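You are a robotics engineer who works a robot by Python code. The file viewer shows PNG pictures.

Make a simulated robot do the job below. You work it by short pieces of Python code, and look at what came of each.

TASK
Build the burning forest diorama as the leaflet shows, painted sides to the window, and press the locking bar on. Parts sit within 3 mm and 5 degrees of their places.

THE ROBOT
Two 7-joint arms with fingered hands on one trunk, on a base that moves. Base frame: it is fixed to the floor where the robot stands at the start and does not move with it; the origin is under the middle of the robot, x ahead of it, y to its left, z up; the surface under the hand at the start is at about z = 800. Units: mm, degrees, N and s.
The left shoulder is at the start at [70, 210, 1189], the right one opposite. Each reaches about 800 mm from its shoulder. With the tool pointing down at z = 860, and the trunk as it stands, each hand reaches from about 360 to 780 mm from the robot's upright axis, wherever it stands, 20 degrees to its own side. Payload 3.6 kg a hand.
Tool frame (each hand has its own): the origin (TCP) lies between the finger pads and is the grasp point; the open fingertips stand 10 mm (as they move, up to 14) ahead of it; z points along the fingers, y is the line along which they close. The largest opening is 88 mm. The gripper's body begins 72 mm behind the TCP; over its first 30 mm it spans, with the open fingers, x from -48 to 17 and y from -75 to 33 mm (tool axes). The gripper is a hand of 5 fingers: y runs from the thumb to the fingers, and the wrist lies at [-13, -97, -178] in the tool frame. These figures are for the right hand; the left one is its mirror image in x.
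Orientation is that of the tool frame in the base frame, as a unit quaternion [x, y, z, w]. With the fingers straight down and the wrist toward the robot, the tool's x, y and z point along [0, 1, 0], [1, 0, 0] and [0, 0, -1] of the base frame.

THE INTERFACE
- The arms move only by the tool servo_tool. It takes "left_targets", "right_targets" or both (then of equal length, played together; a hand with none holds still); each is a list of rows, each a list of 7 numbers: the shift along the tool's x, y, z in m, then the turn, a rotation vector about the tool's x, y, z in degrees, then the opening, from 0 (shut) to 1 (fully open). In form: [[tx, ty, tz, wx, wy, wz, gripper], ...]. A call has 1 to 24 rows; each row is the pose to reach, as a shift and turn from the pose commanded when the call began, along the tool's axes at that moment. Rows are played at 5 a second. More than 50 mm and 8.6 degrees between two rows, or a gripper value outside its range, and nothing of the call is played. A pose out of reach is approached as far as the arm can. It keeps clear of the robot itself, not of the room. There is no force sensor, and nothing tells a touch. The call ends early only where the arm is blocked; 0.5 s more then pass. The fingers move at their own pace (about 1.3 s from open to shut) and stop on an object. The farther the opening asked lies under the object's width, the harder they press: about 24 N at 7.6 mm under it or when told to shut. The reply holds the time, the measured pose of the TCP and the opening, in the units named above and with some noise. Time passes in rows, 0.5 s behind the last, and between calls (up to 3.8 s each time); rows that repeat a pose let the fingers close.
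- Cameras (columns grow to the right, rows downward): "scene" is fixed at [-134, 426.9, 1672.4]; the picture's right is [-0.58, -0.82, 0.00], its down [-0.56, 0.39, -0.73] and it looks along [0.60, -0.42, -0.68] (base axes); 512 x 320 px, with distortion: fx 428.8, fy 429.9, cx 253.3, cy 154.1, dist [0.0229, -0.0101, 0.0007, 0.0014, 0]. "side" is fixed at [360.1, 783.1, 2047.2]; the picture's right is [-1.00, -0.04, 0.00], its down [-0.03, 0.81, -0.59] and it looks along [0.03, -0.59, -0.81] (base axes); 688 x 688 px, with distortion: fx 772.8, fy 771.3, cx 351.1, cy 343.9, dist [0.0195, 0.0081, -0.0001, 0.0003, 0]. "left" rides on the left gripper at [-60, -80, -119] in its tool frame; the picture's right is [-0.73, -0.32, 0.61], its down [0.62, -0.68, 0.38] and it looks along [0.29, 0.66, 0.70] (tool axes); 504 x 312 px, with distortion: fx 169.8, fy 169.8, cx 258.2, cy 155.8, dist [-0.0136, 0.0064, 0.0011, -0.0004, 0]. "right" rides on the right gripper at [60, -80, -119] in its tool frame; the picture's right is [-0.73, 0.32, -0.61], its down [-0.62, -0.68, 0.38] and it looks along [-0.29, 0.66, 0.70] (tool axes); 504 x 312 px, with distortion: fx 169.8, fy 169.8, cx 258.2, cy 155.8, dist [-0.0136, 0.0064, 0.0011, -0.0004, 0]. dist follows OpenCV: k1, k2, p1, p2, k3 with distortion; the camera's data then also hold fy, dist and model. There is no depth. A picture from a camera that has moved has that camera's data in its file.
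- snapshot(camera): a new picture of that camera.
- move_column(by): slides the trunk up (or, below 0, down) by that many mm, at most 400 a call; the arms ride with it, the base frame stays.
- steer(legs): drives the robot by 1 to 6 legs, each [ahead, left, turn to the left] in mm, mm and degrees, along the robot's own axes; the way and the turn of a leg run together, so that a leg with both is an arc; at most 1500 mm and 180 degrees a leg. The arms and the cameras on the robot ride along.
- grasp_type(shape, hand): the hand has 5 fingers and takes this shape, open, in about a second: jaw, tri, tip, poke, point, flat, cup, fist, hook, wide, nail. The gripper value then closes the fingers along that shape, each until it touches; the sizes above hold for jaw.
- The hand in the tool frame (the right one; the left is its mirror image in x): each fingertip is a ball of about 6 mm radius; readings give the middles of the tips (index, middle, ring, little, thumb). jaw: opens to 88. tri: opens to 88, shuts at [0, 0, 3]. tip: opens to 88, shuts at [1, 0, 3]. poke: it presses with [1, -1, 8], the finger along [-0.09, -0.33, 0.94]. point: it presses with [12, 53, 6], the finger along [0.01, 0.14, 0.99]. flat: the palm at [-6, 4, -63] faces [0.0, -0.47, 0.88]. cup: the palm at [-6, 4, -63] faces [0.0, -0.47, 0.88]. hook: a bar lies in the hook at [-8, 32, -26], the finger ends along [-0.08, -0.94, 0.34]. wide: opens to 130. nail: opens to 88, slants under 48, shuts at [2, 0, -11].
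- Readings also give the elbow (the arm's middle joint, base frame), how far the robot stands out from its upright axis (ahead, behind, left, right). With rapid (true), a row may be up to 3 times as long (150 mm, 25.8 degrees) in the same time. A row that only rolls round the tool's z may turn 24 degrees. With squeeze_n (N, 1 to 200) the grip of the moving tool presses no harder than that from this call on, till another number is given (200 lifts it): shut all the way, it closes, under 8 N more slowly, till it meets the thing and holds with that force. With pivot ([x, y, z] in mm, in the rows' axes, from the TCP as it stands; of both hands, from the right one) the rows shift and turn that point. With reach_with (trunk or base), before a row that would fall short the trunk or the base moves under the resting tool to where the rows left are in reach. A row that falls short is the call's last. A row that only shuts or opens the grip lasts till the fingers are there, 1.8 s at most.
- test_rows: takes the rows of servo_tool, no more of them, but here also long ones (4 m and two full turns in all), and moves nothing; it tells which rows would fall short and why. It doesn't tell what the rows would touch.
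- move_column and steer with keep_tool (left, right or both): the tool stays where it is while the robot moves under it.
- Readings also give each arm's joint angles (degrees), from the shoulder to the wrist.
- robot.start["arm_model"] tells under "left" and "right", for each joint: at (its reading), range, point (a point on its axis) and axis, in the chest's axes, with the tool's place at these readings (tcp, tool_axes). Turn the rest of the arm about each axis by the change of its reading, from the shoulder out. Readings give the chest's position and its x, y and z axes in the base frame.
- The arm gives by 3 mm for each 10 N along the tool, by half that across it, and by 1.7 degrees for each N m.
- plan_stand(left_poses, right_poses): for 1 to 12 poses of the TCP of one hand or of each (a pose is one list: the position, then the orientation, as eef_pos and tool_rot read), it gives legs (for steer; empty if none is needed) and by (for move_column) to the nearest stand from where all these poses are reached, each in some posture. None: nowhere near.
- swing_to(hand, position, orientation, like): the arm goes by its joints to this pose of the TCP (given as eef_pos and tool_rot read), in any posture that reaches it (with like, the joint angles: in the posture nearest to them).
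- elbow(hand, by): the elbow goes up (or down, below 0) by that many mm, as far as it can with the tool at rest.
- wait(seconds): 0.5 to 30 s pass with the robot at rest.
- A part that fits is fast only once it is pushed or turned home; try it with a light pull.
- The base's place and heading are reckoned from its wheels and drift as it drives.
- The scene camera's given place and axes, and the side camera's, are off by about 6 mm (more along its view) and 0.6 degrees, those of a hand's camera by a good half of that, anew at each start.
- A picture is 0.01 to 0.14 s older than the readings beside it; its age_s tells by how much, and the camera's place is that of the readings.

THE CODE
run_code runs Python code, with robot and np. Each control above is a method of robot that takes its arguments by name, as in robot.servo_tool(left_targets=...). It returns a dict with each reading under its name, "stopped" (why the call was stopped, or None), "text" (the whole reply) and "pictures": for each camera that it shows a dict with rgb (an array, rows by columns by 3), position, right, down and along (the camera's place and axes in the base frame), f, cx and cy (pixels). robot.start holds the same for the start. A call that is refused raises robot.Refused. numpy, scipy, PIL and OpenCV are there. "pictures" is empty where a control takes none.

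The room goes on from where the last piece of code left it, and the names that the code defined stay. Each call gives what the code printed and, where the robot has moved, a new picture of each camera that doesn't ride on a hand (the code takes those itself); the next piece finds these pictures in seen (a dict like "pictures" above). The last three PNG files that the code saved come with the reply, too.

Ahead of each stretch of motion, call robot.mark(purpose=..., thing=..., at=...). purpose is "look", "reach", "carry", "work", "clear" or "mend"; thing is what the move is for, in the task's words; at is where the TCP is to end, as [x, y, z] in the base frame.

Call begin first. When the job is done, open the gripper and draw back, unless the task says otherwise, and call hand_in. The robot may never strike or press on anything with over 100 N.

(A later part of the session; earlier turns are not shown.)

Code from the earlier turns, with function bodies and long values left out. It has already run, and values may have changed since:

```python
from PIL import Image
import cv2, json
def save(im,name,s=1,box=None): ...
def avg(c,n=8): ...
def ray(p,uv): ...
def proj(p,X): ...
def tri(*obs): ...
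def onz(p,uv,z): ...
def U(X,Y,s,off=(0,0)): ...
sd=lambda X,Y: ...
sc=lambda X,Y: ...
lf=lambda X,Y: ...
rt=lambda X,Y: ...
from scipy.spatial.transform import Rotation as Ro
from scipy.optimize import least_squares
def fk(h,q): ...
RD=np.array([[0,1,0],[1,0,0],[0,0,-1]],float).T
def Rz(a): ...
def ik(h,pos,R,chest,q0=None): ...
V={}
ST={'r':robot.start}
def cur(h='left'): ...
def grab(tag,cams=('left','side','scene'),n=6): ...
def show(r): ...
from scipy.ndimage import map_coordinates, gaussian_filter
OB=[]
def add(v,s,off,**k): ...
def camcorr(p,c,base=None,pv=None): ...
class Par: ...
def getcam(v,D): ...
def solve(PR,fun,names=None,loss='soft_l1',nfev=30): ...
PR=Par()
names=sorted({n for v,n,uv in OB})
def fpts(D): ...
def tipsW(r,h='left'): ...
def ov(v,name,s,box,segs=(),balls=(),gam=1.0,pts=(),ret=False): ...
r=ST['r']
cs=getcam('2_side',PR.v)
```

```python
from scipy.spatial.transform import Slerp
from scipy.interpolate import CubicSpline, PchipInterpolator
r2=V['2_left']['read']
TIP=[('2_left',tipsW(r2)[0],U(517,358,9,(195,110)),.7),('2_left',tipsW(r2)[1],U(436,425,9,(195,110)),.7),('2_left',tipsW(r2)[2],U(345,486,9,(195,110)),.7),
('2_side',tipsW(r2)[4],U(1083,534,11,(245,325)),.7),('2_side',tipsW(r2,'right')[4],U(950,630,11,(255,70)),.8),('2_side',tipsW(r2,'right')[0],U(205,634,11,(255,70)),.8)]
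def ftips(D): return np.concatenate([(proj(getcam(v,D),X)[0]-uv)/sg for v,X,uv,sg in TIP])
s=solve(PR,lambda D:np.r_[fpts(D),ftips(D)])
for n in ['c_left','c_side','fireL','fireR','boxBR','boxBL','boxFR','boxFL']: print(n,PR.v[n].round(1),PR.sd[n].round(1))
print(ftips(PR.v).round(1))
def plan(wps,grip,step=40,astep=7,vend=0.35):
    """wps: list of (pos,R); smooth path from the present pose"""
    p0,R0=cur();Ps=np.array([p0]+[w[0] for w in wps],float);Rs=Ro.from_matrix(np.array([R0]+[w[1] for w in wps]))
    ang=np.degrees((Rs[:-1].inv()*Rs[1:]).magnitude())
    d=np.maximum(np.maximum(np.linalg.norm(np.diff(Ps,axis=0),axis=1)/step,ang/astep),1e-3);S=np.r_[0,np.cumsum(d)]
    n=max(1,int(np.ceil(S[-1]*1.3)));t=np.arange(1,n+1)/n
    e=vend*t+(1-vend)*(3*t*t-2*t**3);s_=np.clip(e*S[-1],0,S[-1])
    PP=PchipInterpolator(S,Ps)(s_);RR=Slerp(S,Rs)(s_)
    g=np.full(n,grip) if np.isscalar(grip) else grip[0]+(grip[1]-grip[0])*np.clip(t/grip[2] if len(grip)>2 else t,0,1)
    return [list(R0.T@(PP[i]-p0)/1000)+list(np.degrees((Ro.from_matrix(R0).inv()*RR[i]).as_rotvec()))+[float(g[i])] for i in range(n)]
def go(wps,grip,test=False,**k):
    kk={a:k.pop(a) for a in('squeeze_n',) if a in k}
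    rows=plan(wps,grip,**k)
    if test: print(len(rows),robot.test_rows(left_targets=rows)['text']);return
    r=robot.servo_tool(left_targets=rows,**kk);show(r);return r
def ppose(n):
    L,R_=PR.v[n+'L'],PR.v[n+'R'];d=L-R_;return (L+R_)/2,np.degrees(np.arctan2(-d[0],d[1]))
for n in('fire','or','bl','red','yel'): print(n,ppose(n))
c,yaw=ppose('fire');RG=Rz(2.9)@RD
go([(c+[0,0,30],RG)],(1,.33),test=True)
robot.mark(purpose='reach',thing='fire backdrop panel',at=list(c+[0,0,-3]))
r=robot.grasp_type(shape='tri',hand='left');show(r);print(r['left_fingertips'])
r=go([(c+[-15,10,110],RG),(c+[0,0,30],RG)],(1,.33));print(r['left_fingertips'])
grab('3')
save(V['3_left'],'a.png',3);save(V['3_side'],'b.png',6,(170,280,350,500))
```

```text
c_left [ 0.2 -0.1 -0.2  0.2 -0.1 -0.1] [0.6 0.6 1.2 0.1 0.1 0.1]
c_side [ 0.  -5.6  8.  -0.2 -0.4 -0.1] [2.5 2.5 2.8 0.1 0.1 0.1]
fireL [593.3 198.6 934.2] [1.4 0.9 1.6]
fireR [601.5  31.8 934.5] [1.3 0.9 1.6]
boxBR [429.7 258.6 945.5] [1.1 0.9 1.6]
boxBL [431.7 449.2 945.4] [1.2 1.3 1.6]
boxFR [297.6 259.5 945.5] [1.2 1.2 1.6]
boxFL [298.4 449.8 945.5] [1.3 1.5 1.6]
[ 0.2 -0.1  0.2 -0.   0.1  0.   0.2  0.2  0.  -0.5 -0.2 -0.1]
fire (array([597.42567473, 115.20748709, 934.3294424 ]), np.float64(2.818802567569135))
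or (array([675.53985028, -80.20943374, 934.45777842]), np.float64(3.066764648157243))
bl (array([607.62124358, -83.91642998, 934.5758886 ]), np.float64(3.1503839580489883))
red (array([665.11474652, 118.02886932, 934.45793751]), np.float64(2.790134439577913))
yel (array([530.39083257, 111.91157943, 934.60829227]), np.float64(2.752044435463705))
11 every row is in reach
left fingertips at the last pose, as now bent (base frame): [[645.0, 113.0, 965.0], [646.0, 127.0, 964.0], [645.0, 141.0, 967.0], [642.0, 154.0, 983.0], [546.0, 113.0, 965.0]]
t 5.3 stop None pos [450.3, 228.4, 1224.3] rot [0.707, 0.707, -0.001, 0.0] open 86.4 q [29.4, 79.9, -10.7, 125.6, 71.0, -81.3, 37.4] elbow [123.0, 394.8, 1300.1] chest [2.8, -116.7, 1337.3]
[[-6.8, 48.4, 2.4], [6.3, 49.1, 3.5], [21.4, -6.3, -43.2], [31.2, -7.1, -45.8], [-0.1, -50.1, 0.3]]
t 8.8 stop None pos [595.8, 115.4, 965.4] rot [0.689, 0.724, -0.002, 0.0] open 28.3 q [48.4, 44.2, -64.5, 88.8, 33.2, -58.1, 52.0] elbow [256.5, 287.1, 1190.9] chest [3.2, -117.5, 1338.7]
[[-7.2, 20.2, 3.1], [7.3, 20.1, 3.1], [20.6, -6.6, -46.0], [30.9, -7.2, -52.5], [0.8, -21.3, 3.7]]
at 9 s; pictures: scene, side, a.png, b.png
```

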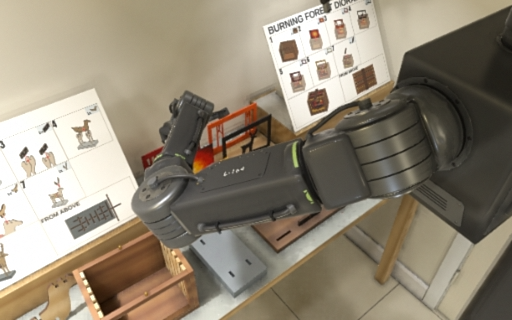

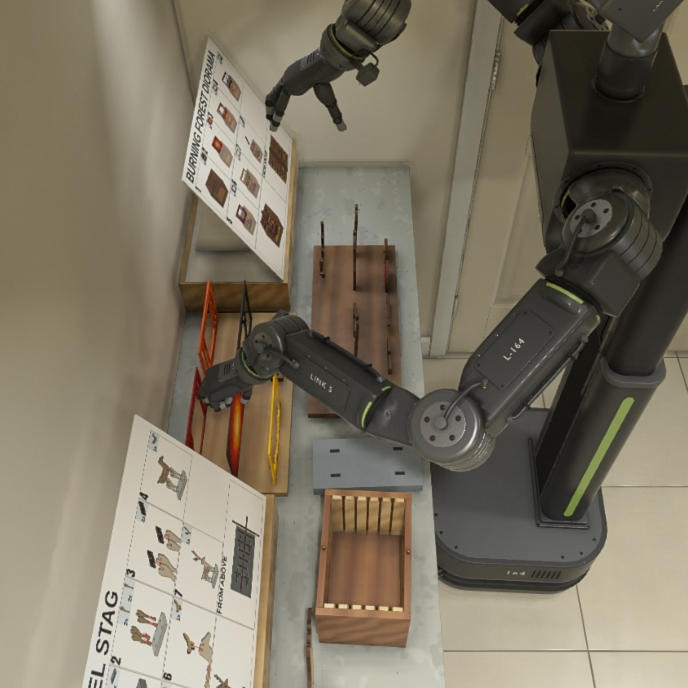

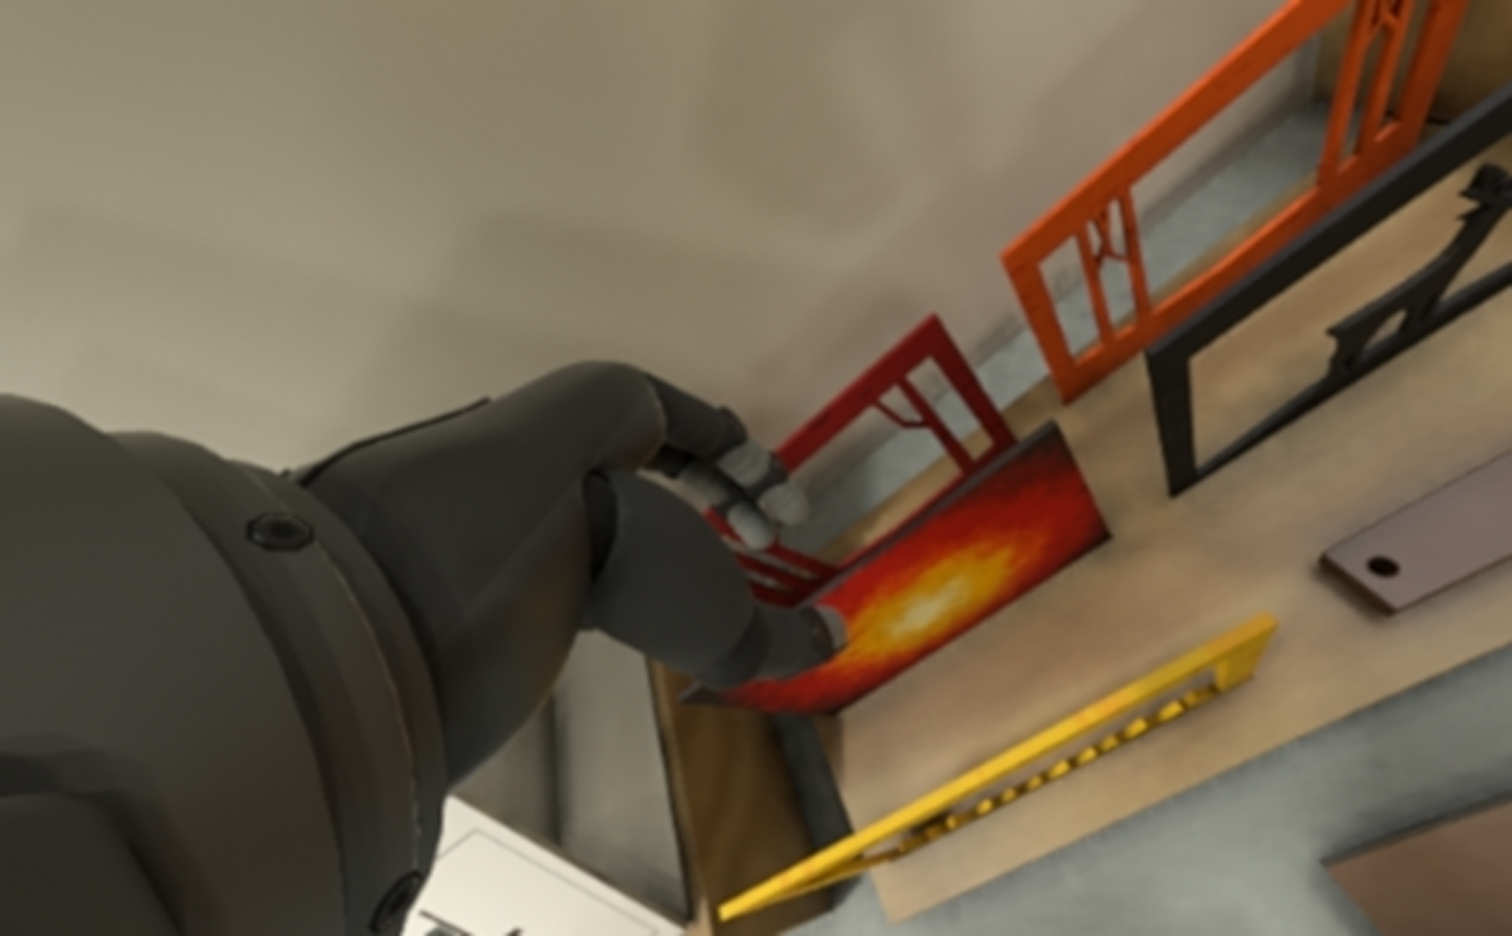

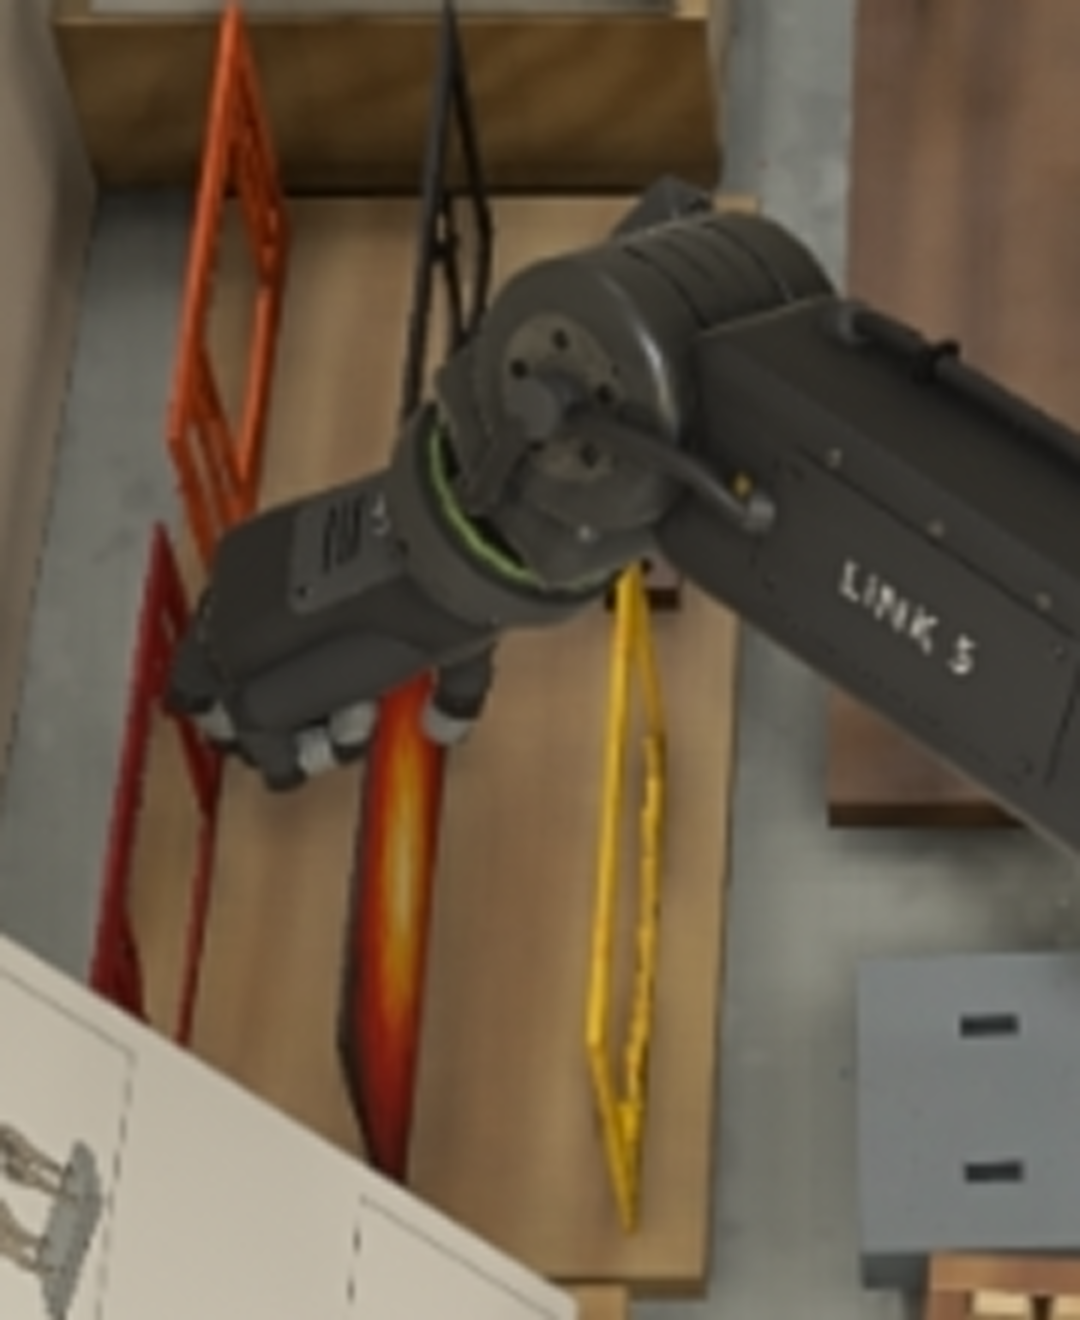

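```python
src='''
import itertools
PN=['fire','or','bl','red','yel']
def pframe(q):
    # q: top centre xyz, yaw, lean (about y), roll (about x); local x = normal (away from window), y = width, z up
    return q[:3],Ro.from_euler('ZYX',q[3:6],degrees=True).as_matrix()
def cub_edges(o,R,lo,hi,cam,sil=True):
    c=R.T@(cam-o);E=[]
    vis=lambda ax,s:(c[ax]>hi[ax]) if s else (c[ax]<lo[ax])
    for ax in range(3):
        a,b=[i for i in range(3) if i!=ax]
        for sa in(0,1):
            for sb in(0,1):
                n=int(vis(a,sa))+int(vis(b,sb))
                if n==1 or (n==2 and not sil): E.append((ax,a,sa,b,sb))
    return E
def cub_seg(o,R,lo,hi,e):
    ax,a,sa,b,sb=e;p=np.zeros(3);p[a]=(lo,hi)[sa][a];p[b]=(lo,hi)[sb][b];q=p.copy();p[ax]=lo[ax];q[ax]=hi[ax]
    return o+R@p,o+R@q
def hit(cam,X,o,R,lo,hi,m=0.):
    c=R.T@(cam-o);d=(X-cam)@R;L=np.linalg.norm(d,axis=1,keepdims=True);d=d/L
    with np.errstate(all='ignore'):
        t1=(np.array(lo)-m-c)/d;t2=(np.array(hi)+m-c)/d
    tn=np.minimum(t1,t2).max(1);tf=np.maximum(t1,t2).min(1)
    return (tn<tf)&(tf>0)&(tn<L[:,0]-1)
def caphit(cam,X,a,b,rad):
    S=np.linspace(a,b,12);d=X-cam;L=np.linalg.norm(d,axis=1);d=d/L[:,None]
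    t=np.clip((S-cam)@d.T,0,L);Q=cam+t[...,None]*d
    return (np.linalg.norm(Q-S[:,None],axis=2)<rad).any(0)
HM=np.zeros((312,504),np.uint8)
cv2.fillPoly(HM,[(np.array([(0,380),(300,455),(480,385),(600,345),(680,365),(750,405),(780,480),(700,490),(770,570),(780,700),(690,700),(590,650),(460,800),(410,936),(0,936)])/3).astype(np.int32)],1)
def robomask(v,X):
    p=getcam(v,PR.v);r=V[v]['read'];cam=p['position'];m=np.zeros(len(X),bool)
    T=np.array(r['left_eef_pos']);R=Ro.from_quat(r['left_tool_rot']).as_matrix();W=lambda *x:T+R@np.array(x,float)
    tp=tipsW(r)
    if p['cam']=='left':
        uv=proj(p,X);m|=HM[np.clip(uv[:,1],0,311).astype(int),np.clip(uv[:,0],0,503).astype(int)]>0
        for i in(0,1,2): m|=caphit(cam,X,tp[i],W(9*i-5,40,-30),11)
        m|=caphit(cam,X,tp[4],W(0,-38,-35),13)
    elif p['cam']=='right':
        uv=proj(p,X);m|=HM[np.clip(uv[:,1],0,311).astype(int),np.clip(515-uv[:,0],0,503).astype(int)]>0
    if p['cam']!='left':
        el=np.array(r['left_elbow']);wr=W(13,-97,-178);sh=np.array(r['chest position'])+[67,209,0]
        for a,b,rad in[(wr,el,58),(el,sh,65),(wr,W(13,-40,-100),50),(W(13,-40,-100),W(13,15,-55),42),(W(13,30,-40),tp[1],26),(W(0,-35,-50),tp[4],16),(W(-60,-80,-119),wr,28)]: m|=caphit(cam,X,a,b,rad)
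    return m
def pdim(D): W,H,T=D['pdim'];return np.array([-T/2,-W/2,-H]),np.array([T/2,W/2,0])
def bframe(D): b=D['box'];return b[:3],Rz(b[3])
def segfun(key,D,v):
    if key[0]=='p':
        o,R=ppos(key[1],D,v);return cub_seg(o,R,*pdim(D),key[2])
    if key[0]=='b':
        o,R=bframe(D);hx,hy,wx,wy,hb,pitch,rd=D['bdim'];k,sx,sy=key[1:4]
        if k=='ox': a,b=[sx*hx,-hy,0],[sx*hx,hy,0]
        if k=='oy': a,b=[-hx,sy*hy,0],[hx,sy*hy,0]
        if k=='ix': a,b=[sx*(hx-wx),-hy+20,0],[sx*(hx-wx),hy-20,0]
        if k=='v': a,b=[sx*hx,sy*hy,0],[sx*hx,sy*hy,-hb]
        if k=='bot': a,b=[-hx,sy*hy,-hb],[hx,sy*hy,-hb]
        if k=='ribo': a,b=[(sx-2.5)*pitch-4.5,sy*(hy-wy),0],[(sx-2.5)*pitch+4.5,sy*(hy-wy),0]
        if k=='ribi': a,b=[(sx-2.5)*pitch-4.5,sy*(hy-wy-rd),0],[(sx-2.5)*pitch+4.5,sy*(hy-wy-rd),0]
        return o+R@np.array(a,float),o+R@np.array(b,float)
STATE={}  # view tag -> {panel: parameter name}
def ppos(n,D,v):
    nm=STATE.get(v.split('_')[0],{}).get(n,'p_'+n);return pframe(D[nm])
def solids(D,v):
    S=[]
    for n in PN:
        o,R=ppos(n,D,v);lo,hi=pdim(D)
        if n=='fire': S.append((n,o,R,lo,hi))
        else:
            S+=[(n,o,R,[lo[0],lo[1],-13],hi),(n,o,R,lo,[hi[0],lo[1]+(40 if n in('or','red') else 13),0]),(n,o,R,[lo[0],hi[1]-(45 if n in('or','red') else 13),lo[2]],hi),(n,o,R,lo,[hi[0],hi[1],lo[2]+30])]
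    o,R=bframe(D);hx,hy,wx,wy,hb,pitch,rd=D['bdim']
    S+=[('box',o,R,[-hx,-hy,-hb],[hx,-hy+wy+rd,0]),('box',o,R,[-hx,hy-wy-rd,-hb],[hx,hy,0]),('box',o,R,[hx-wx,-hy,-hb],[hx,hy,0]),('box',o,R,[-hx,-hy,-hb],[-hx+wx,hy,0])]
    S.append(('rack',np.zeros(3),np.eye(3),[500,-180,790],[700,215,818]))
    S.append(('leaf',np.array([528.,255,895]),Ro.from_euler('ZY',[2.9,29.7],degrees=True).as_matrix(),[0,-2,0],[3,400,302]))
    return S
def keys_for(v,D,panels=PN,box=True):
    cam=getcam(v,D)['position'];K=[]
    for n in panels:
        o,R=ppos(n,D,v);K+=[('p',n,e) for e in cub_edges(o,R,*pdim(D),cam) if e[0]!=0]
    if box:
        o,R=bframe(D);c=R.T@(cam-o);hx,hy=D['bdim'][:2]
        for s_ in(-1,1):
            K+=[('b','ox',s_,0),('b','oy',0,s_)]
            if s_*c[0]<hx-10-5: K.append(('b','ix',s_,0))
            K+=[('b','ribo',i,s_) for i in range(6)]
            if s_*c[1]>hy+20: K.append(('b','bot',0,s_))
            for t in(-1,1):
                if (s_*c[0]>hx)!=(t*c[1]>hy): K.append(('b','v',s_,t))
    return K
def detect(v,K,win=2.,thr=5.,D=None):
    D=D or PR.v;p=getcam(v,D);cam=p['position']
    if 'sm' not in V[v]: V[v]['sm']=gaussian_filter(V[v]['rgb'].astype(float),(.5,.5,0))
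    im=V[v]['sm'];Hh,Ww=im.shape[:2];SS=solids(D,v);out=[]
    for k in K:
        a,b=segfun(k,D,v)
        Xs=np.linspace(a,b,20);z=(Xs-cam)@p['along']
        if z.min()<15: continue
        L=np.linalg.norm(np.diff(proj(p,Xs),axis=0),axis=1).sum()
        if L>1500: continue
        if k[1] in('ribo','ribi'): t=np.array([.25,.75])
        else:
            if L<8: continue
            t=np.linspace(3/L,1-3/L,int(min(30,max(2,L/3))))
        X=a+t[:,None]*(b-a);uv=proj(p,X);d=proj(p,X+(b-a)*1e-3)-uv;d/=np.linalg.norm(d,axis=1,keepdims=True);n=np.c_[-d[:,1],d[:,0]]
        ok=(uv[:,0]>4)&(uv[:,0]<Ww-5)&(uv[:,1]>4)&(uv[:,1]<Hh-5)&~robomask(v,X)
        for nm,o,R,lo,hi in SS:
            if nm==(k[1] if k[0]=='p' else 'box'): continue
            ok&=~hit(cam,X,o,R,lo,hi,1.5 if nm!='box' else .5)
        if not ok.any(): continue
        t,uv,d,n=t[ok],uv[ok],d[ok],n[ok];s_=np.arange(-win-1,win+1.01,.125)
        G=uv[:,None,None]+s_[None,:,None,None]*n[:,None,None]+np.array([-1,0,1.])[None,None,:,None]*d[:,None,None]
        if 'spl' not in V[v]:
            from scipy.ndimage import spline_filter
            V[v]['spl']=[spline_filter(im[...,c]) for c in range(3)]
        pr=np.stack([map_coordinates(V[v]['spl'][c],[G[...,1],G[...,0]],prefilter=False,mode='nearest').mean(2) for c in range(3)],-1)
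        g=np.linalg.norm(pr[:,8:]-pr[:,:-8],axis=2);sg=s_[4:-4]
        pk=(g[:,1:-1]>=g[:,2:])&(g[:,1:-1]>g[:,:-2]);sc_=np.where(pk,g[:,1:-1]*np.exp(-.5*(sg[1:-1]/win)**2),0)
        j=sc_.argmax(1)+1;i=np.arange(len(j));good=(sc_.max(1)>thr)&(np.abs(sg[j])<=win)
        den=g[i,j-1]-2*g[i,j]+g[i,j+1];off=sg[j]+.125*.5*(g[i,j-1]-g[i,j+1])/np.where(den==0,1,den)
        if good.any(): out.append((v,k,t[good],(uv+off[:,None]*n)[good],n[good]))
    return out
def fedge(ED,D,sig=.5):
    C={};r=[]
    for v,k,t,uv,n in ED:
        if v not in C: C[v]=getcam(v,D)
        a,b=segfun(k,D,v);r.append(((proj(C[v],a+t[:,None]*(b-a))-uv)*n).sum(1)/sig/np.sqrt(1+len(t)/6))
    return np.concatenate(r) if r else np.zeros(0)
def ovm(v,name,s,box,ED=None,panels=PN,bx=True,gam=.8,ret=False,extra=()):
    K=keys_for(v,PR.v,panels,bx);cam=getcam(v,PR.v)
    sg=[segfun(k,PR.v,v) for k in K];sg=[x for x in sg if min((x[0]-cam['position'])@cam['along'],(x[1]-cam['position'])@cam['along'])>15]
    return ov(v,name,s,box,segs=sg+list(extra),gam=gam,pts=[u for e in (ED or []) if e[0]==v for u in e[3]],ret=ret)
'''
exec(src)
for n in PN:
    c,y=ppose(n);PR.add('p_'+n,[*c,y,0,0],[20,20,20,3,2,.15])
PR.add('pdim',[167,132,3],[5,10,1])
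PR.add('box',[364.4,354.3,945.5,-.3],[20,20,20,3]);PR.add('bdim',[66.5,95,9,10,148,19,6],[3,3,3,3,10,.01,.01])
PR.add('pv_3_left',np.zeros(6),[.4,.4,.4,.06,.06,.06])
add('3_left',3,(0,0),barHL=(1383,566),rackFL=(891,921),brown=(1322,861))
views=['0_left','1_left','2_left','3_left','0_right','2_right','0_scene','3_scene','2_side','3_side']
KEEP={'pinB','pinF','barHL','barHR','rackFL','rackFR','g1','g2','g3','g4','brown','stT','stB'}
OB=[o for o in OB if o[1] in KEEP]
for n in list(PR.v):
    if n in names and n not in KEEP: del PR.v[n],PR.prior[n]
def fpts(D):
    C={v:getcam(v,D) for v in {o[0] for o in OB}}
    r=[(proj(C[v],D[n])[0]-uv)/.4 for v,n,uv in OB]
    r.append([(D['pinB'][2]-D['pinF'][2])/.3,(D['rackFL'][2]-D['rackFR'][2])/.3,(D['barHL'][2]-D['barHR'][2])/.3]+[(D['p_'+a][2]-D['p_yel'][2])/.2 for a in PN]+[(D[a][2]-D['g1'][2])/.3 for a in('g2','g3','g4')])
    return np.concatenate(r)
import time;t0=time.time()
for win in(2.5,1.5):
    ED=[e for v in views for e in detect(v,keys_for(v,PR.v),win)]
    s=solve(PR,lambda D:np.r_[fpts(D),ftips(D),fedge(ED,D,.3)],nfev=6)
    print(time.time()-t0,len(ED),np.median(np.abs(fedge(ED,PR.v,1))))
for n in PR.v:
    if n[:2] in('c_','p_') or n in('pdim','box','bdim','pinB','pinF','barHL','barHR'): print(n,PR.v[n].round(2),PR.sd[n].round(2))
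ovm('3_left','a.png',5,(215,0,504,312),ED);ovm('3_side','b.png',9,(305,480,425,655),ED);ovm('0_left','c.png',6,(250,170,504,312),ED)
```

```text
51.22024154663086 233 0.08598523318739126
96.23676061630249 233 0.08223758147604529
c_side [ 0.62 -4.01  7.19 -0.15 -0.39 -0.13] [1.61 1.44 1.73 0.07 0.08 0.08]
c_scene [ 2.55  3.01 -4.01 -0.19  0.2   0.09] [1.61 1.57 1.42 0.08 0.09 0.1 ]
c_left [ 0.24 -0.43 -0.23  0.12  0.01 -0.15] [0.52 0.47 0.85 0.09 0.07 0.07]
c_right [ 0.3   1.21 -0.4   0.08  0.22  0.05] [1.04 1.19 1.09 0.12 0.11 0.11]
barHL [546.31 -26.39 831.27] [0.84 0.74 1.44]
barHR [ 552.6  -149.71  831.27] [0.99 1.04 1.44]
pinB [426.15 353.5  950.46] [0.79 0.69 1.12]
pinF [302.4  354.14 950.46] [0.86 0.84 1.15]
p_fire [ 5.9835e+02  1.1498e+02  9.3420e+02  3.0400e+00 -6.0000e-02 -5.0000e-02] [0.75 0.54 0.97 0.12 0.17 0.11]
p_or [ 6.7635e+02 -8.0810e+01  9.3224e+02  3.1200e+00 -1.7000e-01  3.0000e-02] [0.87 0.7  0.99 0.12 0.21 0.12]
p_bl [ 6.0719e+02 -8.3410e+01  9.3377e+02  3.1000e+00 -9.2000e-01 -2.0000e-01] [0.81 0.67 0.98 0.12 0.18 0.12]
p_red [ 6.6589e+02  1.1871e+02  9.3387e+02  3.0400e+00 -3.1000e-01 -7.0000e-02] [0.83 0.58 0.99 0.15 0.25 0.11]
p_yel [ 5.3105e+02  1.1167e+02  9.3427e+02  3.0100e+00  5.2000e-01 -9.0000e-02] [0.69 0.53 0.96 0.1  0.13 0.11]
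pdim [168.82 134.26   2.83] [0.31 9.97 0.16]
box [ 3.6418e+02  3.5398e+02  9.4499e+02 -2.2000e-01] [0.72 0.65 0.94 0.1 ]
bdim [ 66.88  95.78  10.01  10.44 144.22  19.     6.  ] [0.14 0.18 0.1  0.08 0.87 0.01 0.01]
at 9 s; pictures: a.png, b.png, c.png
```

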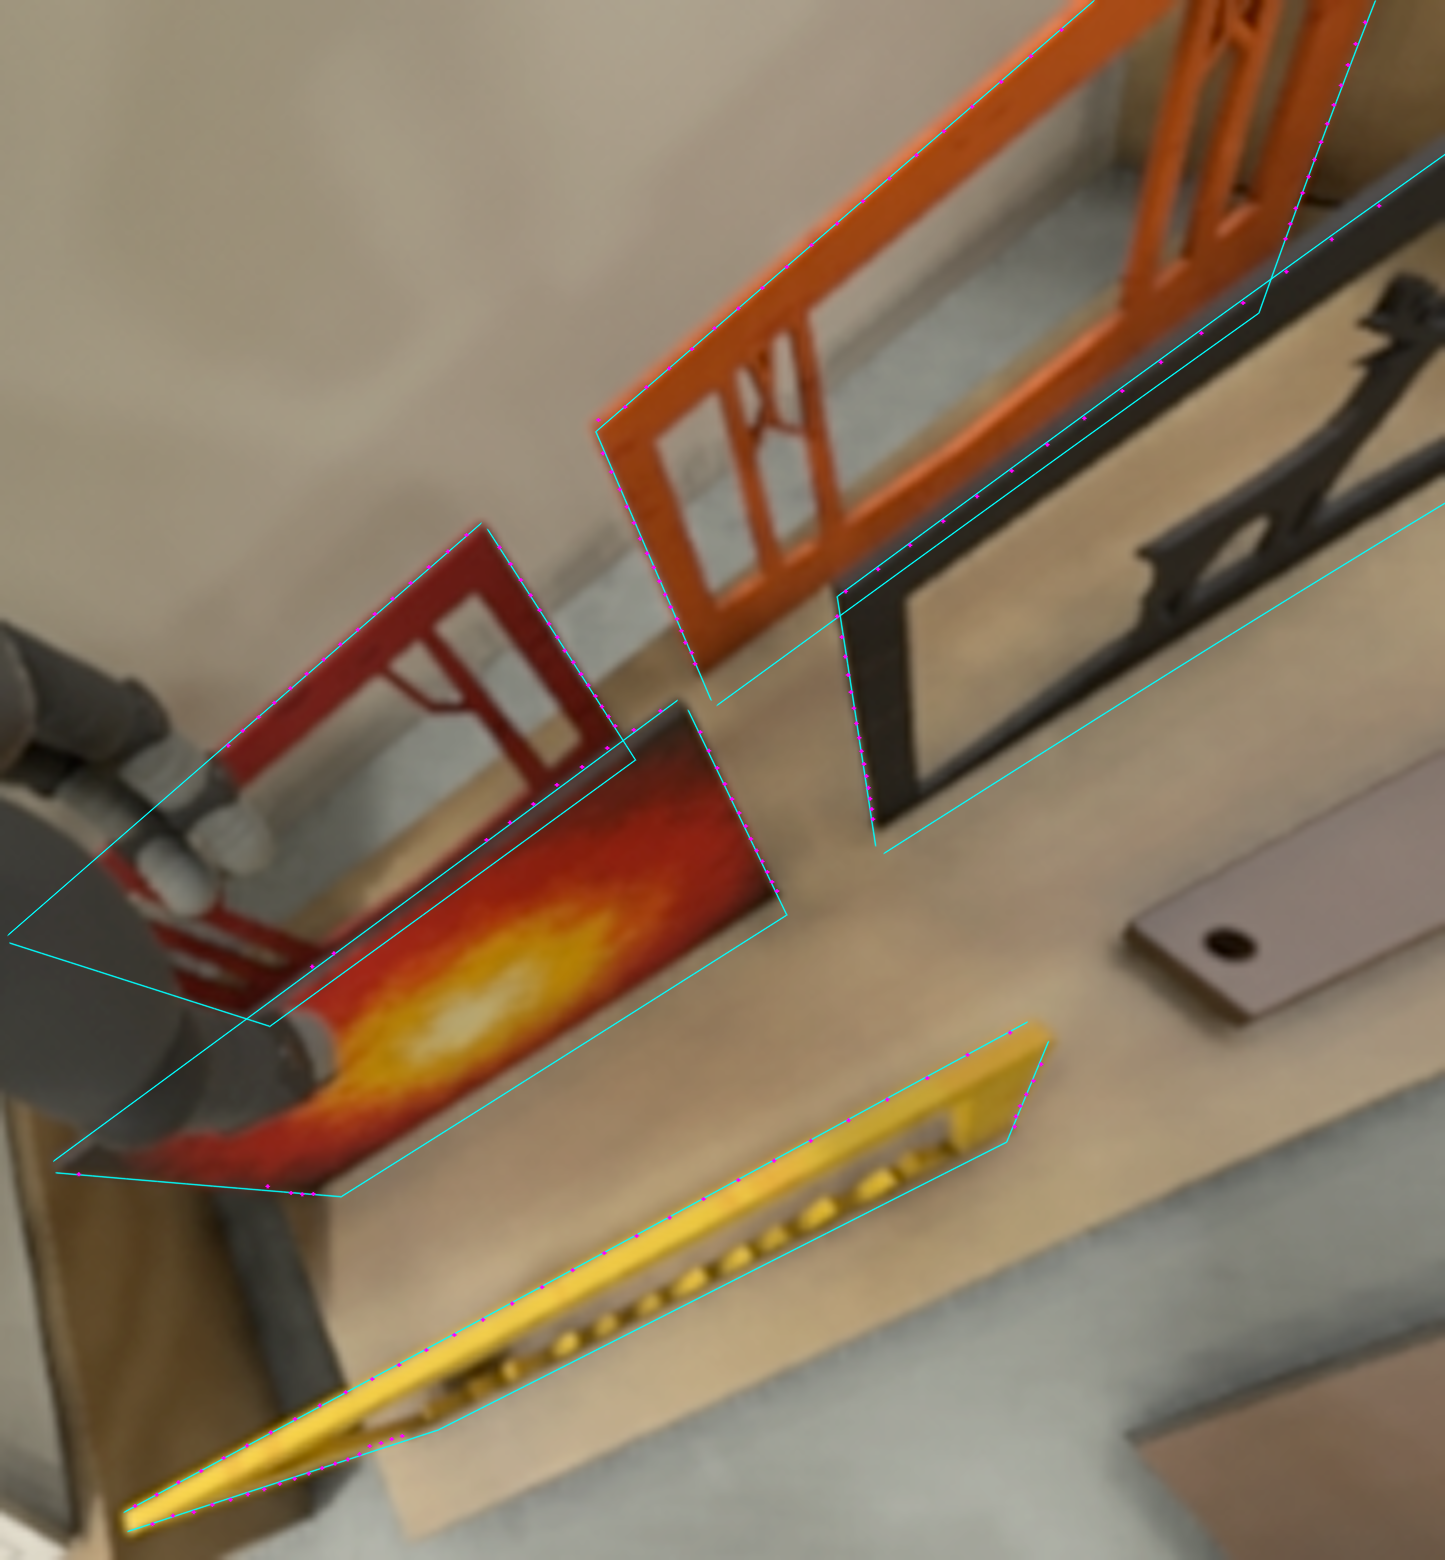

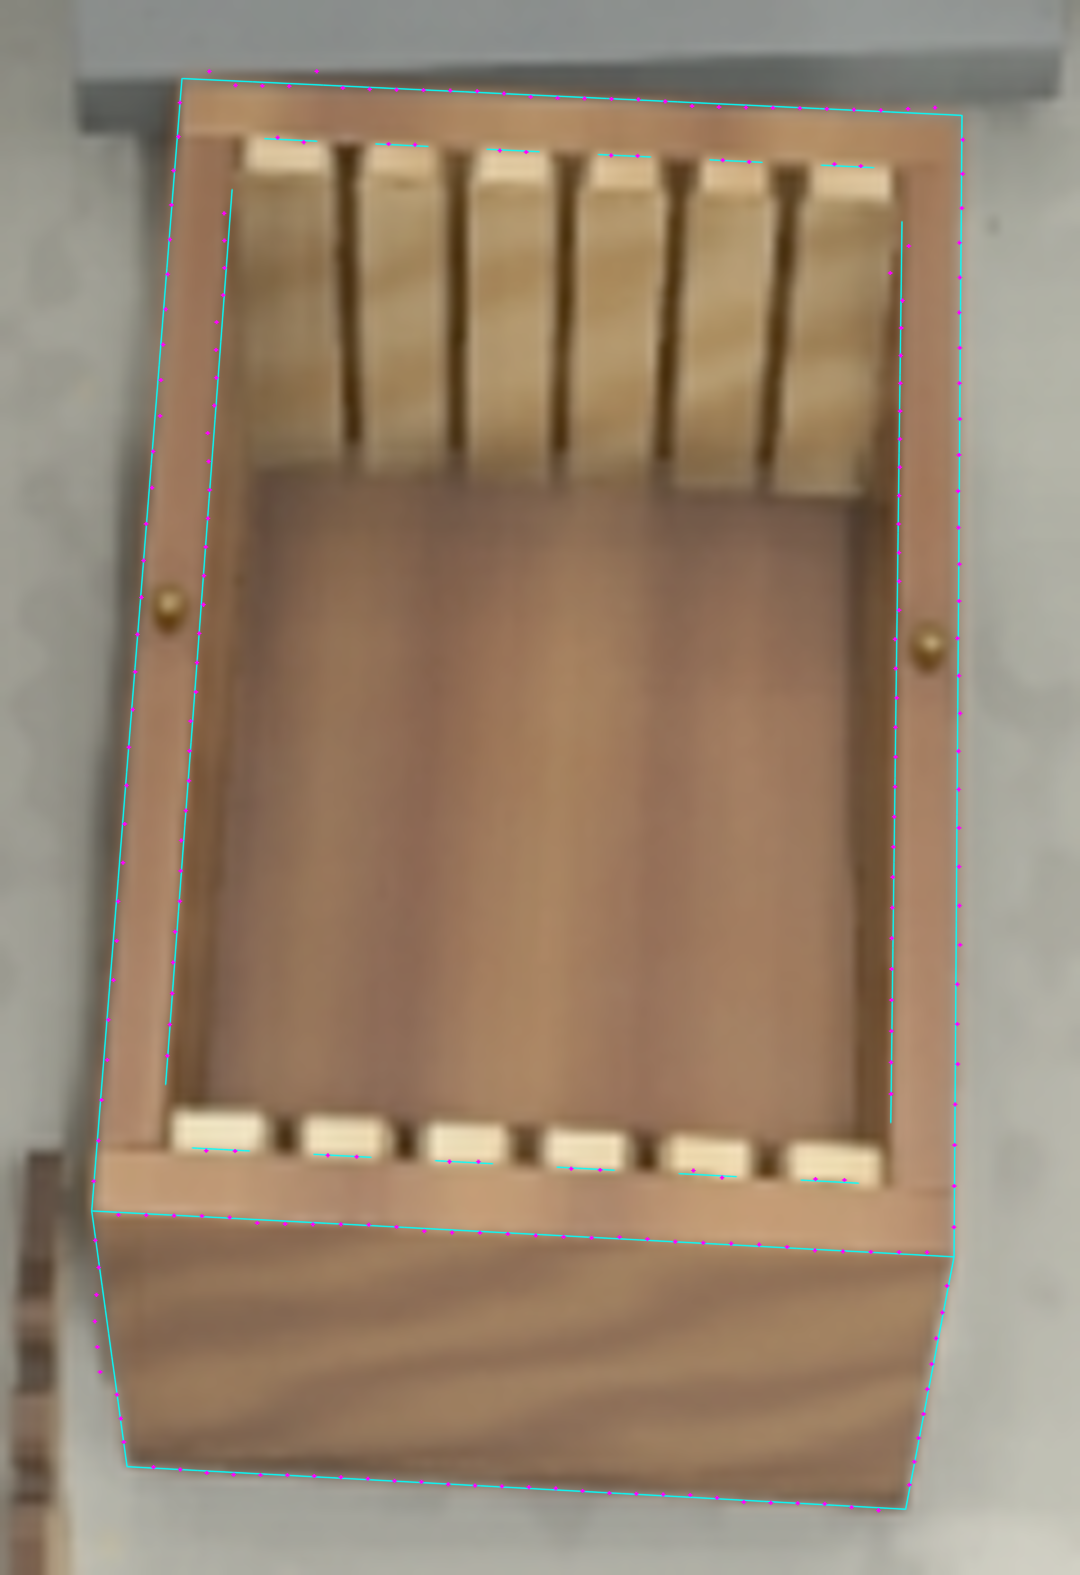

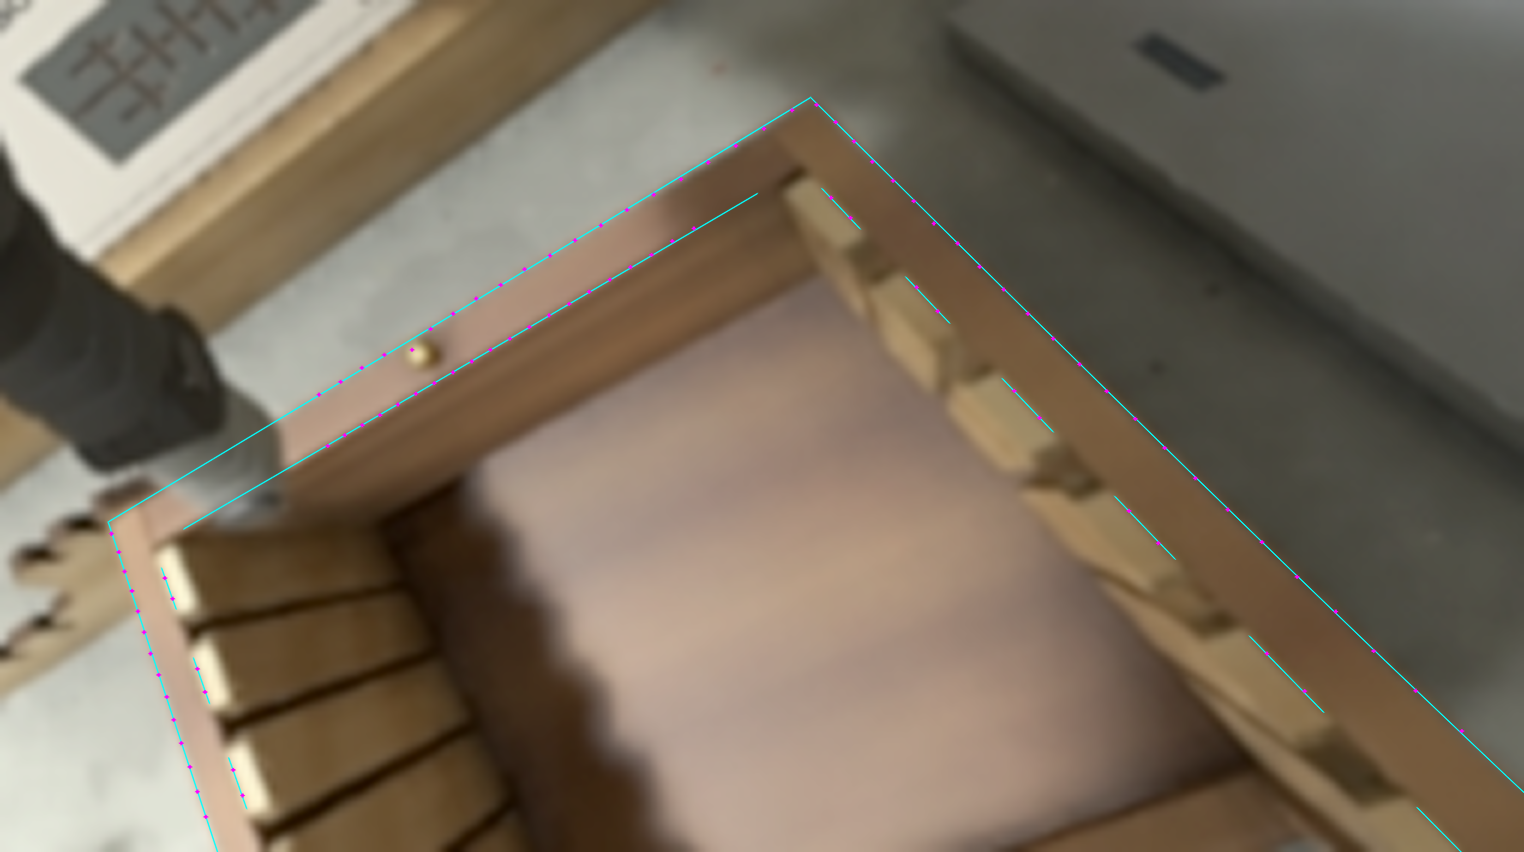

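```python
np.set_printoptions(suppress=True,linewidth=160)
# the hand camera's mount gives a finer tool pose than the rounded quaternion
Ms=[];Ts=[]
for v in['0_left','1_left','2_left','3_left']:
    r=V[v]['read'];R=Ro.from_quat(r['left_tool_rot']).as_matrix();p=V[v]
    Ms.append(R.T@np.stack([p['right'],p['down'],p['along']],1));Ts.append(R.T@(p['position']-r['left_eef_pos']))
print(np.round(Ts,2));MR=Ro.from_matrix(np.array(Ms)).mean().as_matrix();MT=np.mean(Ts,0)
ps=[robot.snapshot(camera='left')['pictures']['left'] for i in range(4)];print([p['position'] for p in ps],[p['along'] for p in ps])
def onplane(v,uv,o,n):
    c,d=ray(getcam(v,PR.v),uv);return c+d*((o-c)@n)/(d@n)
for n,xy in(('or',(655,437)),('bl',(907,598)),('red',(475,592))):
    o,R=pframe(PR.v['p_'+n]);print(n,'inner corner',onplane('3_left',U(*xy,5,(215,0)),o-1.5*R[:,0],R[:,0]).round(1))
RG=Rz(3.04)@RD
g=np.array([598.9,115.0,931.2])
r=go([(g,RG)],.33,step=14)
r=robot.servo_tool(left_targets=[[0,0,0,0,0,0,0]]);show(r);print(r['left_fingertips'])
grab('4')
save(V['4_left'],'a.png',5,(190,60,440,280));save(V['4_side'],'b.png',9,(180,350,300,490))
```

```text
[[ -60.87  -81.77 -119.4 ]
 [ -60.71  -79.27 -120.03]
 [ -58.97  -80.81 -119.57]
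 [ -58.65  -80.23 -119.91]]
[array([ 518.9,   53.2, 1085.7]), array([ 518.9,   53.2, 1085.7]), array([ 518.9,   53.2, 1085.7]), array([ 518.9,   53.2, 1085.7])] [array([ 0.6408,  0.321 , -0.6973]), array([ 0.6408,  0.321 , -0.6973]), array([ 0.6408,  0.321 , -0.6973]), array([ 0.6408,  0.321 , -0.6973])]
or inner corner [670.9  -6.7 921. ]
bl inner corner [601.8  -9.  923.2]
red inner corner [668.4  44.6 919.8]
t 10.1 stop None pos [598.6, 115.2, 931.2] rot [0.69, 0.724, 0.001, -0.002] open 28.3 q [46.2, 41.2, -65.2, 82.9, 30.2, -53.7, 52.0] elbow [258.4, 271.2, 1177.7] chest [3.2, -117.6, 1338.7]
t 11.8 stop None pos [598.6, 115.6, 930.9] rot [0.689, 0.725, 0.001, -0.001] open 0.1 q [46.2, 41.2, -65.2, 82.9, 30.1, -53.7, 52.0] elbow [258.4, 271.2, 1177.7] chest [3.4, -117.5, 1338.6]
[[-8.3, 5.4, 3.5], [7.2, 4.9, 3.2], [20.9, -6.4, -49.0], [30.2, -7.5, -54.0], [0.0, -3.1, 2.1]]
at 12 s; pictures: scene, side, a.png, b.png
```

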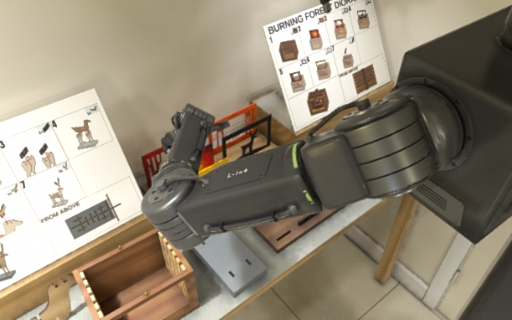

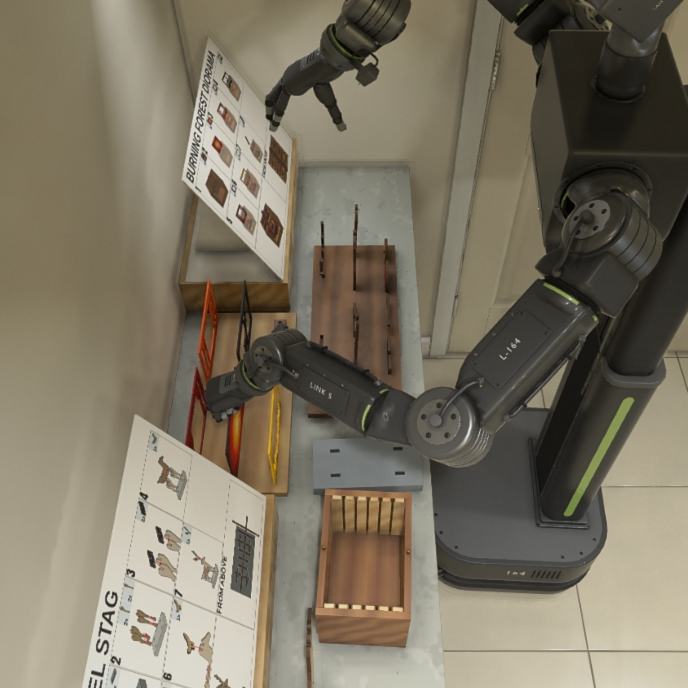

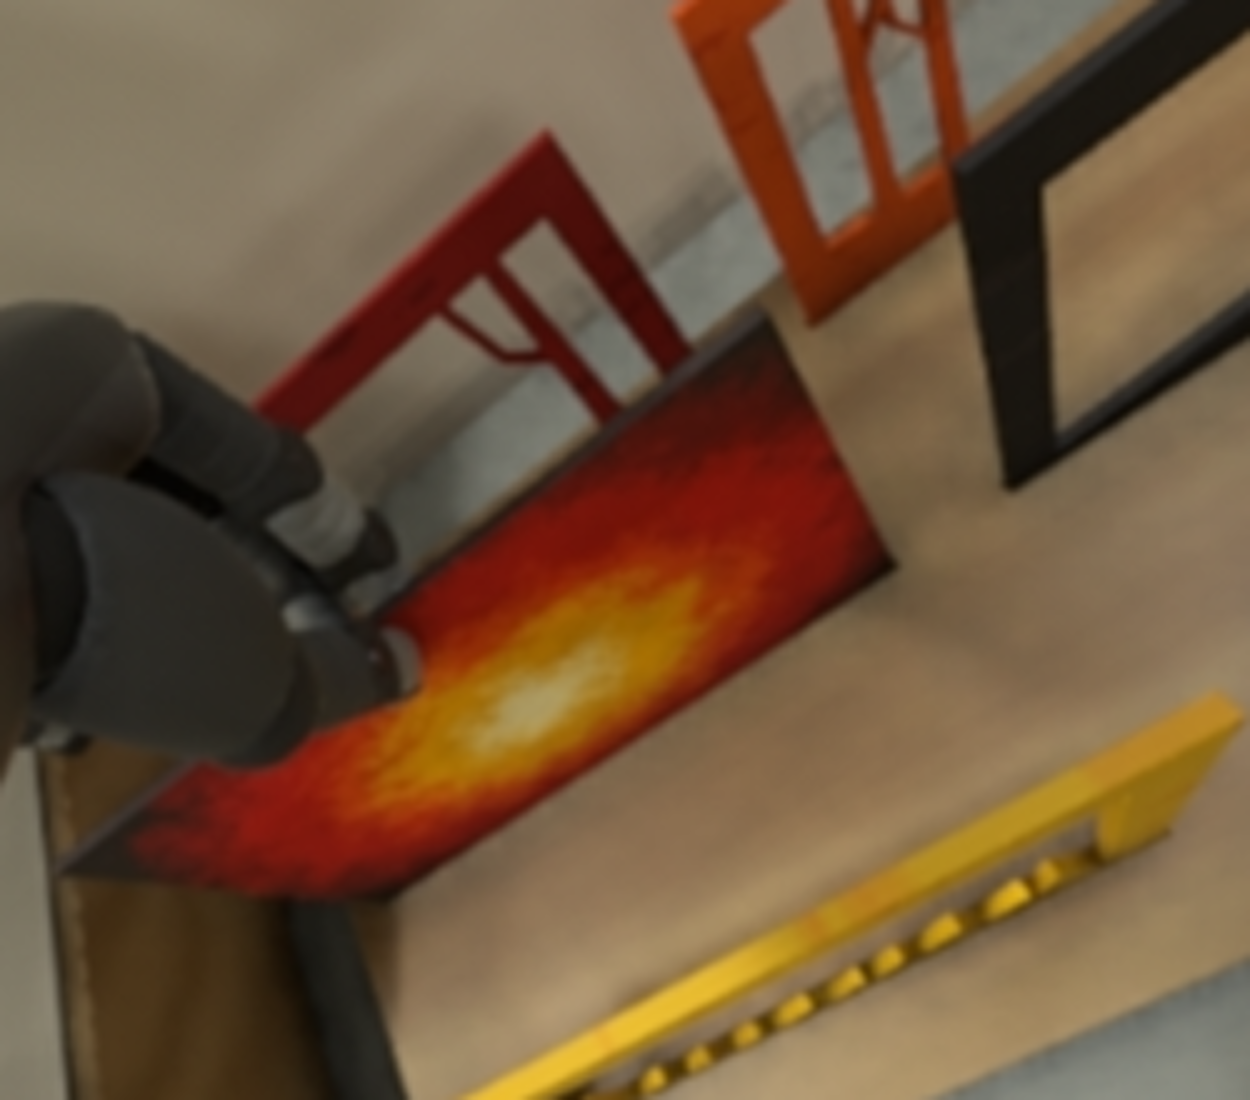

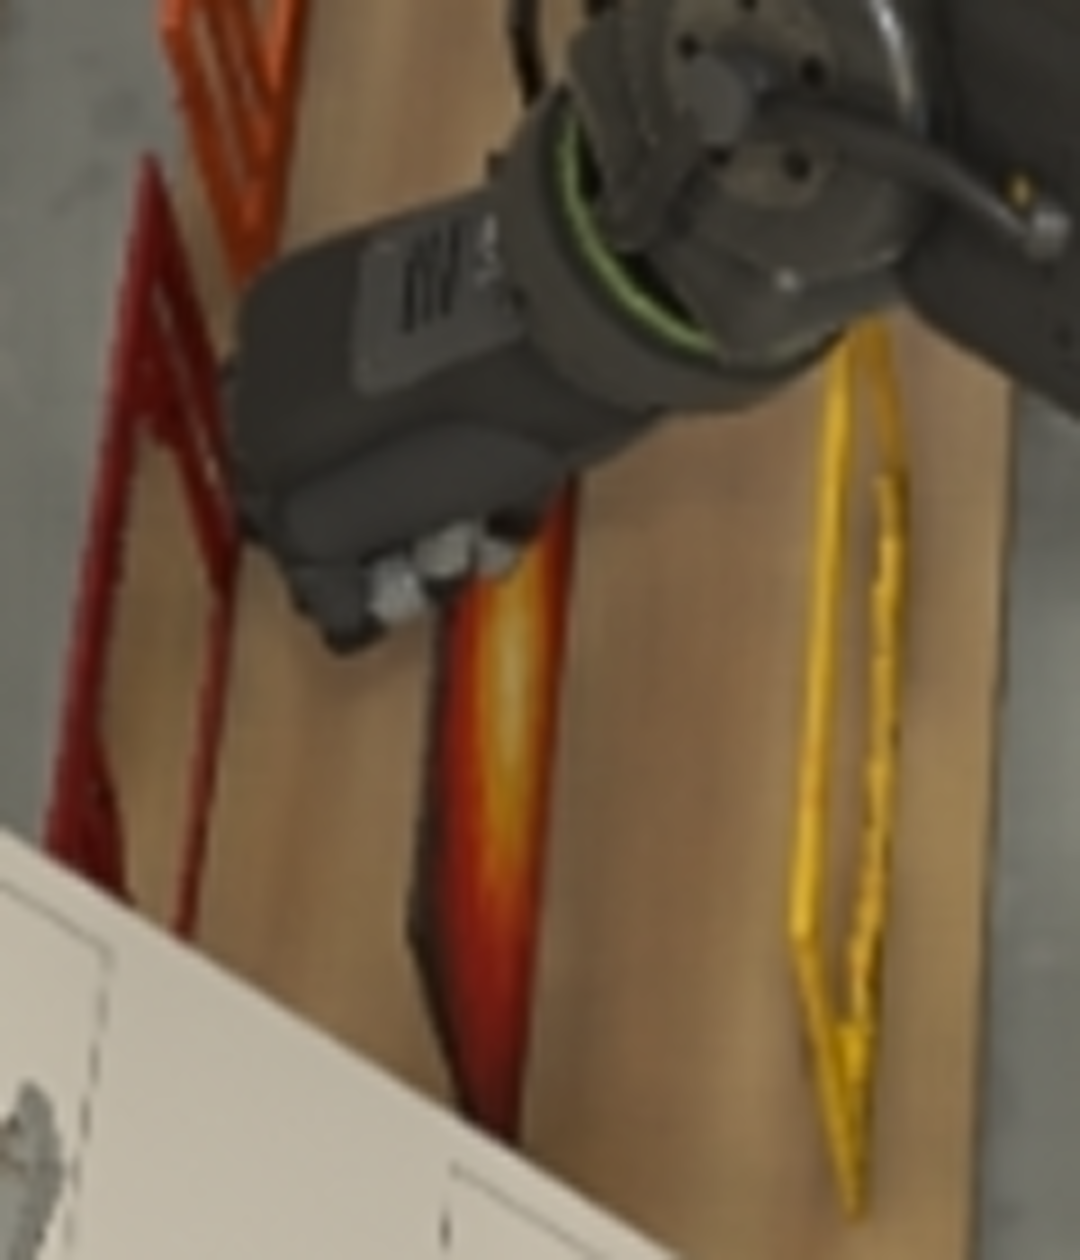

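```python
for n in PR.v:
    if n.startswith('pv'): print(n,PR.v[n].round(2))
PR.v['p_or'][2]=934.2;PR.v['p_bl'][2]=934.2;PR.v['p_or'][0]+=.5;PR.v['p_bl'][0]+=1.0;PR.v['pdim'][2]=3.5
def fit(tag,free,cams=('left','side','scene'),panels=PN,wins=(3,2,1.2),extra=(),box=True,prn=True):
    vs=[tag+'_'+c for c in cams]
    if 'pv_'+tag+'_left' not in PR.v: PR.add('pv_'+tag+'_left',np.zeros(6),[.7,.7,.7,.12,.12,.12])
    for w in wins:
        ED=[e for v in vs for e in detect(v,keys_for(v,PR.v,panels,box),w)]
        solve(PR,lambda D:fedge(ED,D,.3),names=list(free)+['pv_'+tag+'_left']+list(extra),loss='cauchy',nfev=8)
    if prn:
        for n in list(free)+['pv_'+tag+'_left']+list(extra): print(n,PR.v[n].round(2),PR.sd[n].round(2))
    return ED
def held(tag,n,init,sig=(5,5,5,3,4,3)):
    STATE.setdefault(tag,{}).update(DONE);STATE[tag][n]='h_'+tag;PR.add('h_'+tag,init,sig)
DONE={}
held('4','fire',PR.v['p_fire'])
ED=fit('4',['h_4','p_or','p_bl','p_red','p_yel'],extra=['pdim'])
ovm('4_left','a.png',4,(170,0,504,312),ED)
p=V['4_left'];R=np.stack([p['right'],p['down'],p['along']],1)@MR.T;print(p['position']-R@MT)
```

```text
pv_0_left [-0.08  0.01 -0.39  0.05  0.02 -0.03]
pv_1_left [ 0.02 -0.25 -0.23  0.03 -0.09  0.01]
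pv_2_left [ 0.08  0.33  0.08  0.   -0.04 -0.02]
pv_0_right [ 0.08  0.   -0.21 -0.02 -0.01  0.02]
pv_2_right [-0.11 -0.03  0.21  0.02 -0.   -0.03]
pv_3_left [-0.01 -0.11  0.53 -0.09  0.09  0.04]
h_4 [599.71 114.41 933.75   3.01   0.57   0.04] [0.62 0.47 1.33 0.4  0.34 0.23]
p_or [676.75 -81.54 933.09   2.8    0.21   0.04] [0.33 0.52 0.54 0.16 0.37 0.13]
p_bl [608.76 -84.73 933.13   3.17  -0.15   0.01] [0.34 0.5  0.67 0.2  0.32 0.14]
p_red [666.39 118.1  932.6    2.84  -0.15   0.03] [0.32 0.42 0.55 0.22 1.15 0.14]
p_yel [530.05 112.22 937.37   2.81  -0.12  -0.03] [0.43 0.82 3.61 0.1  0.19 0.15]
pv_4_left [ 0.08 -0.11 -0.24  0.07 -0.   -0.09] [0.32 0.44 0.47 0.09 0.1  0.08]
pdim [169.12 131.98   2.88] [ 0.43 10.    0.3 ]
[599.36516321 115.47174462 930.38288418]
at 12 s; pictures: a.png
```

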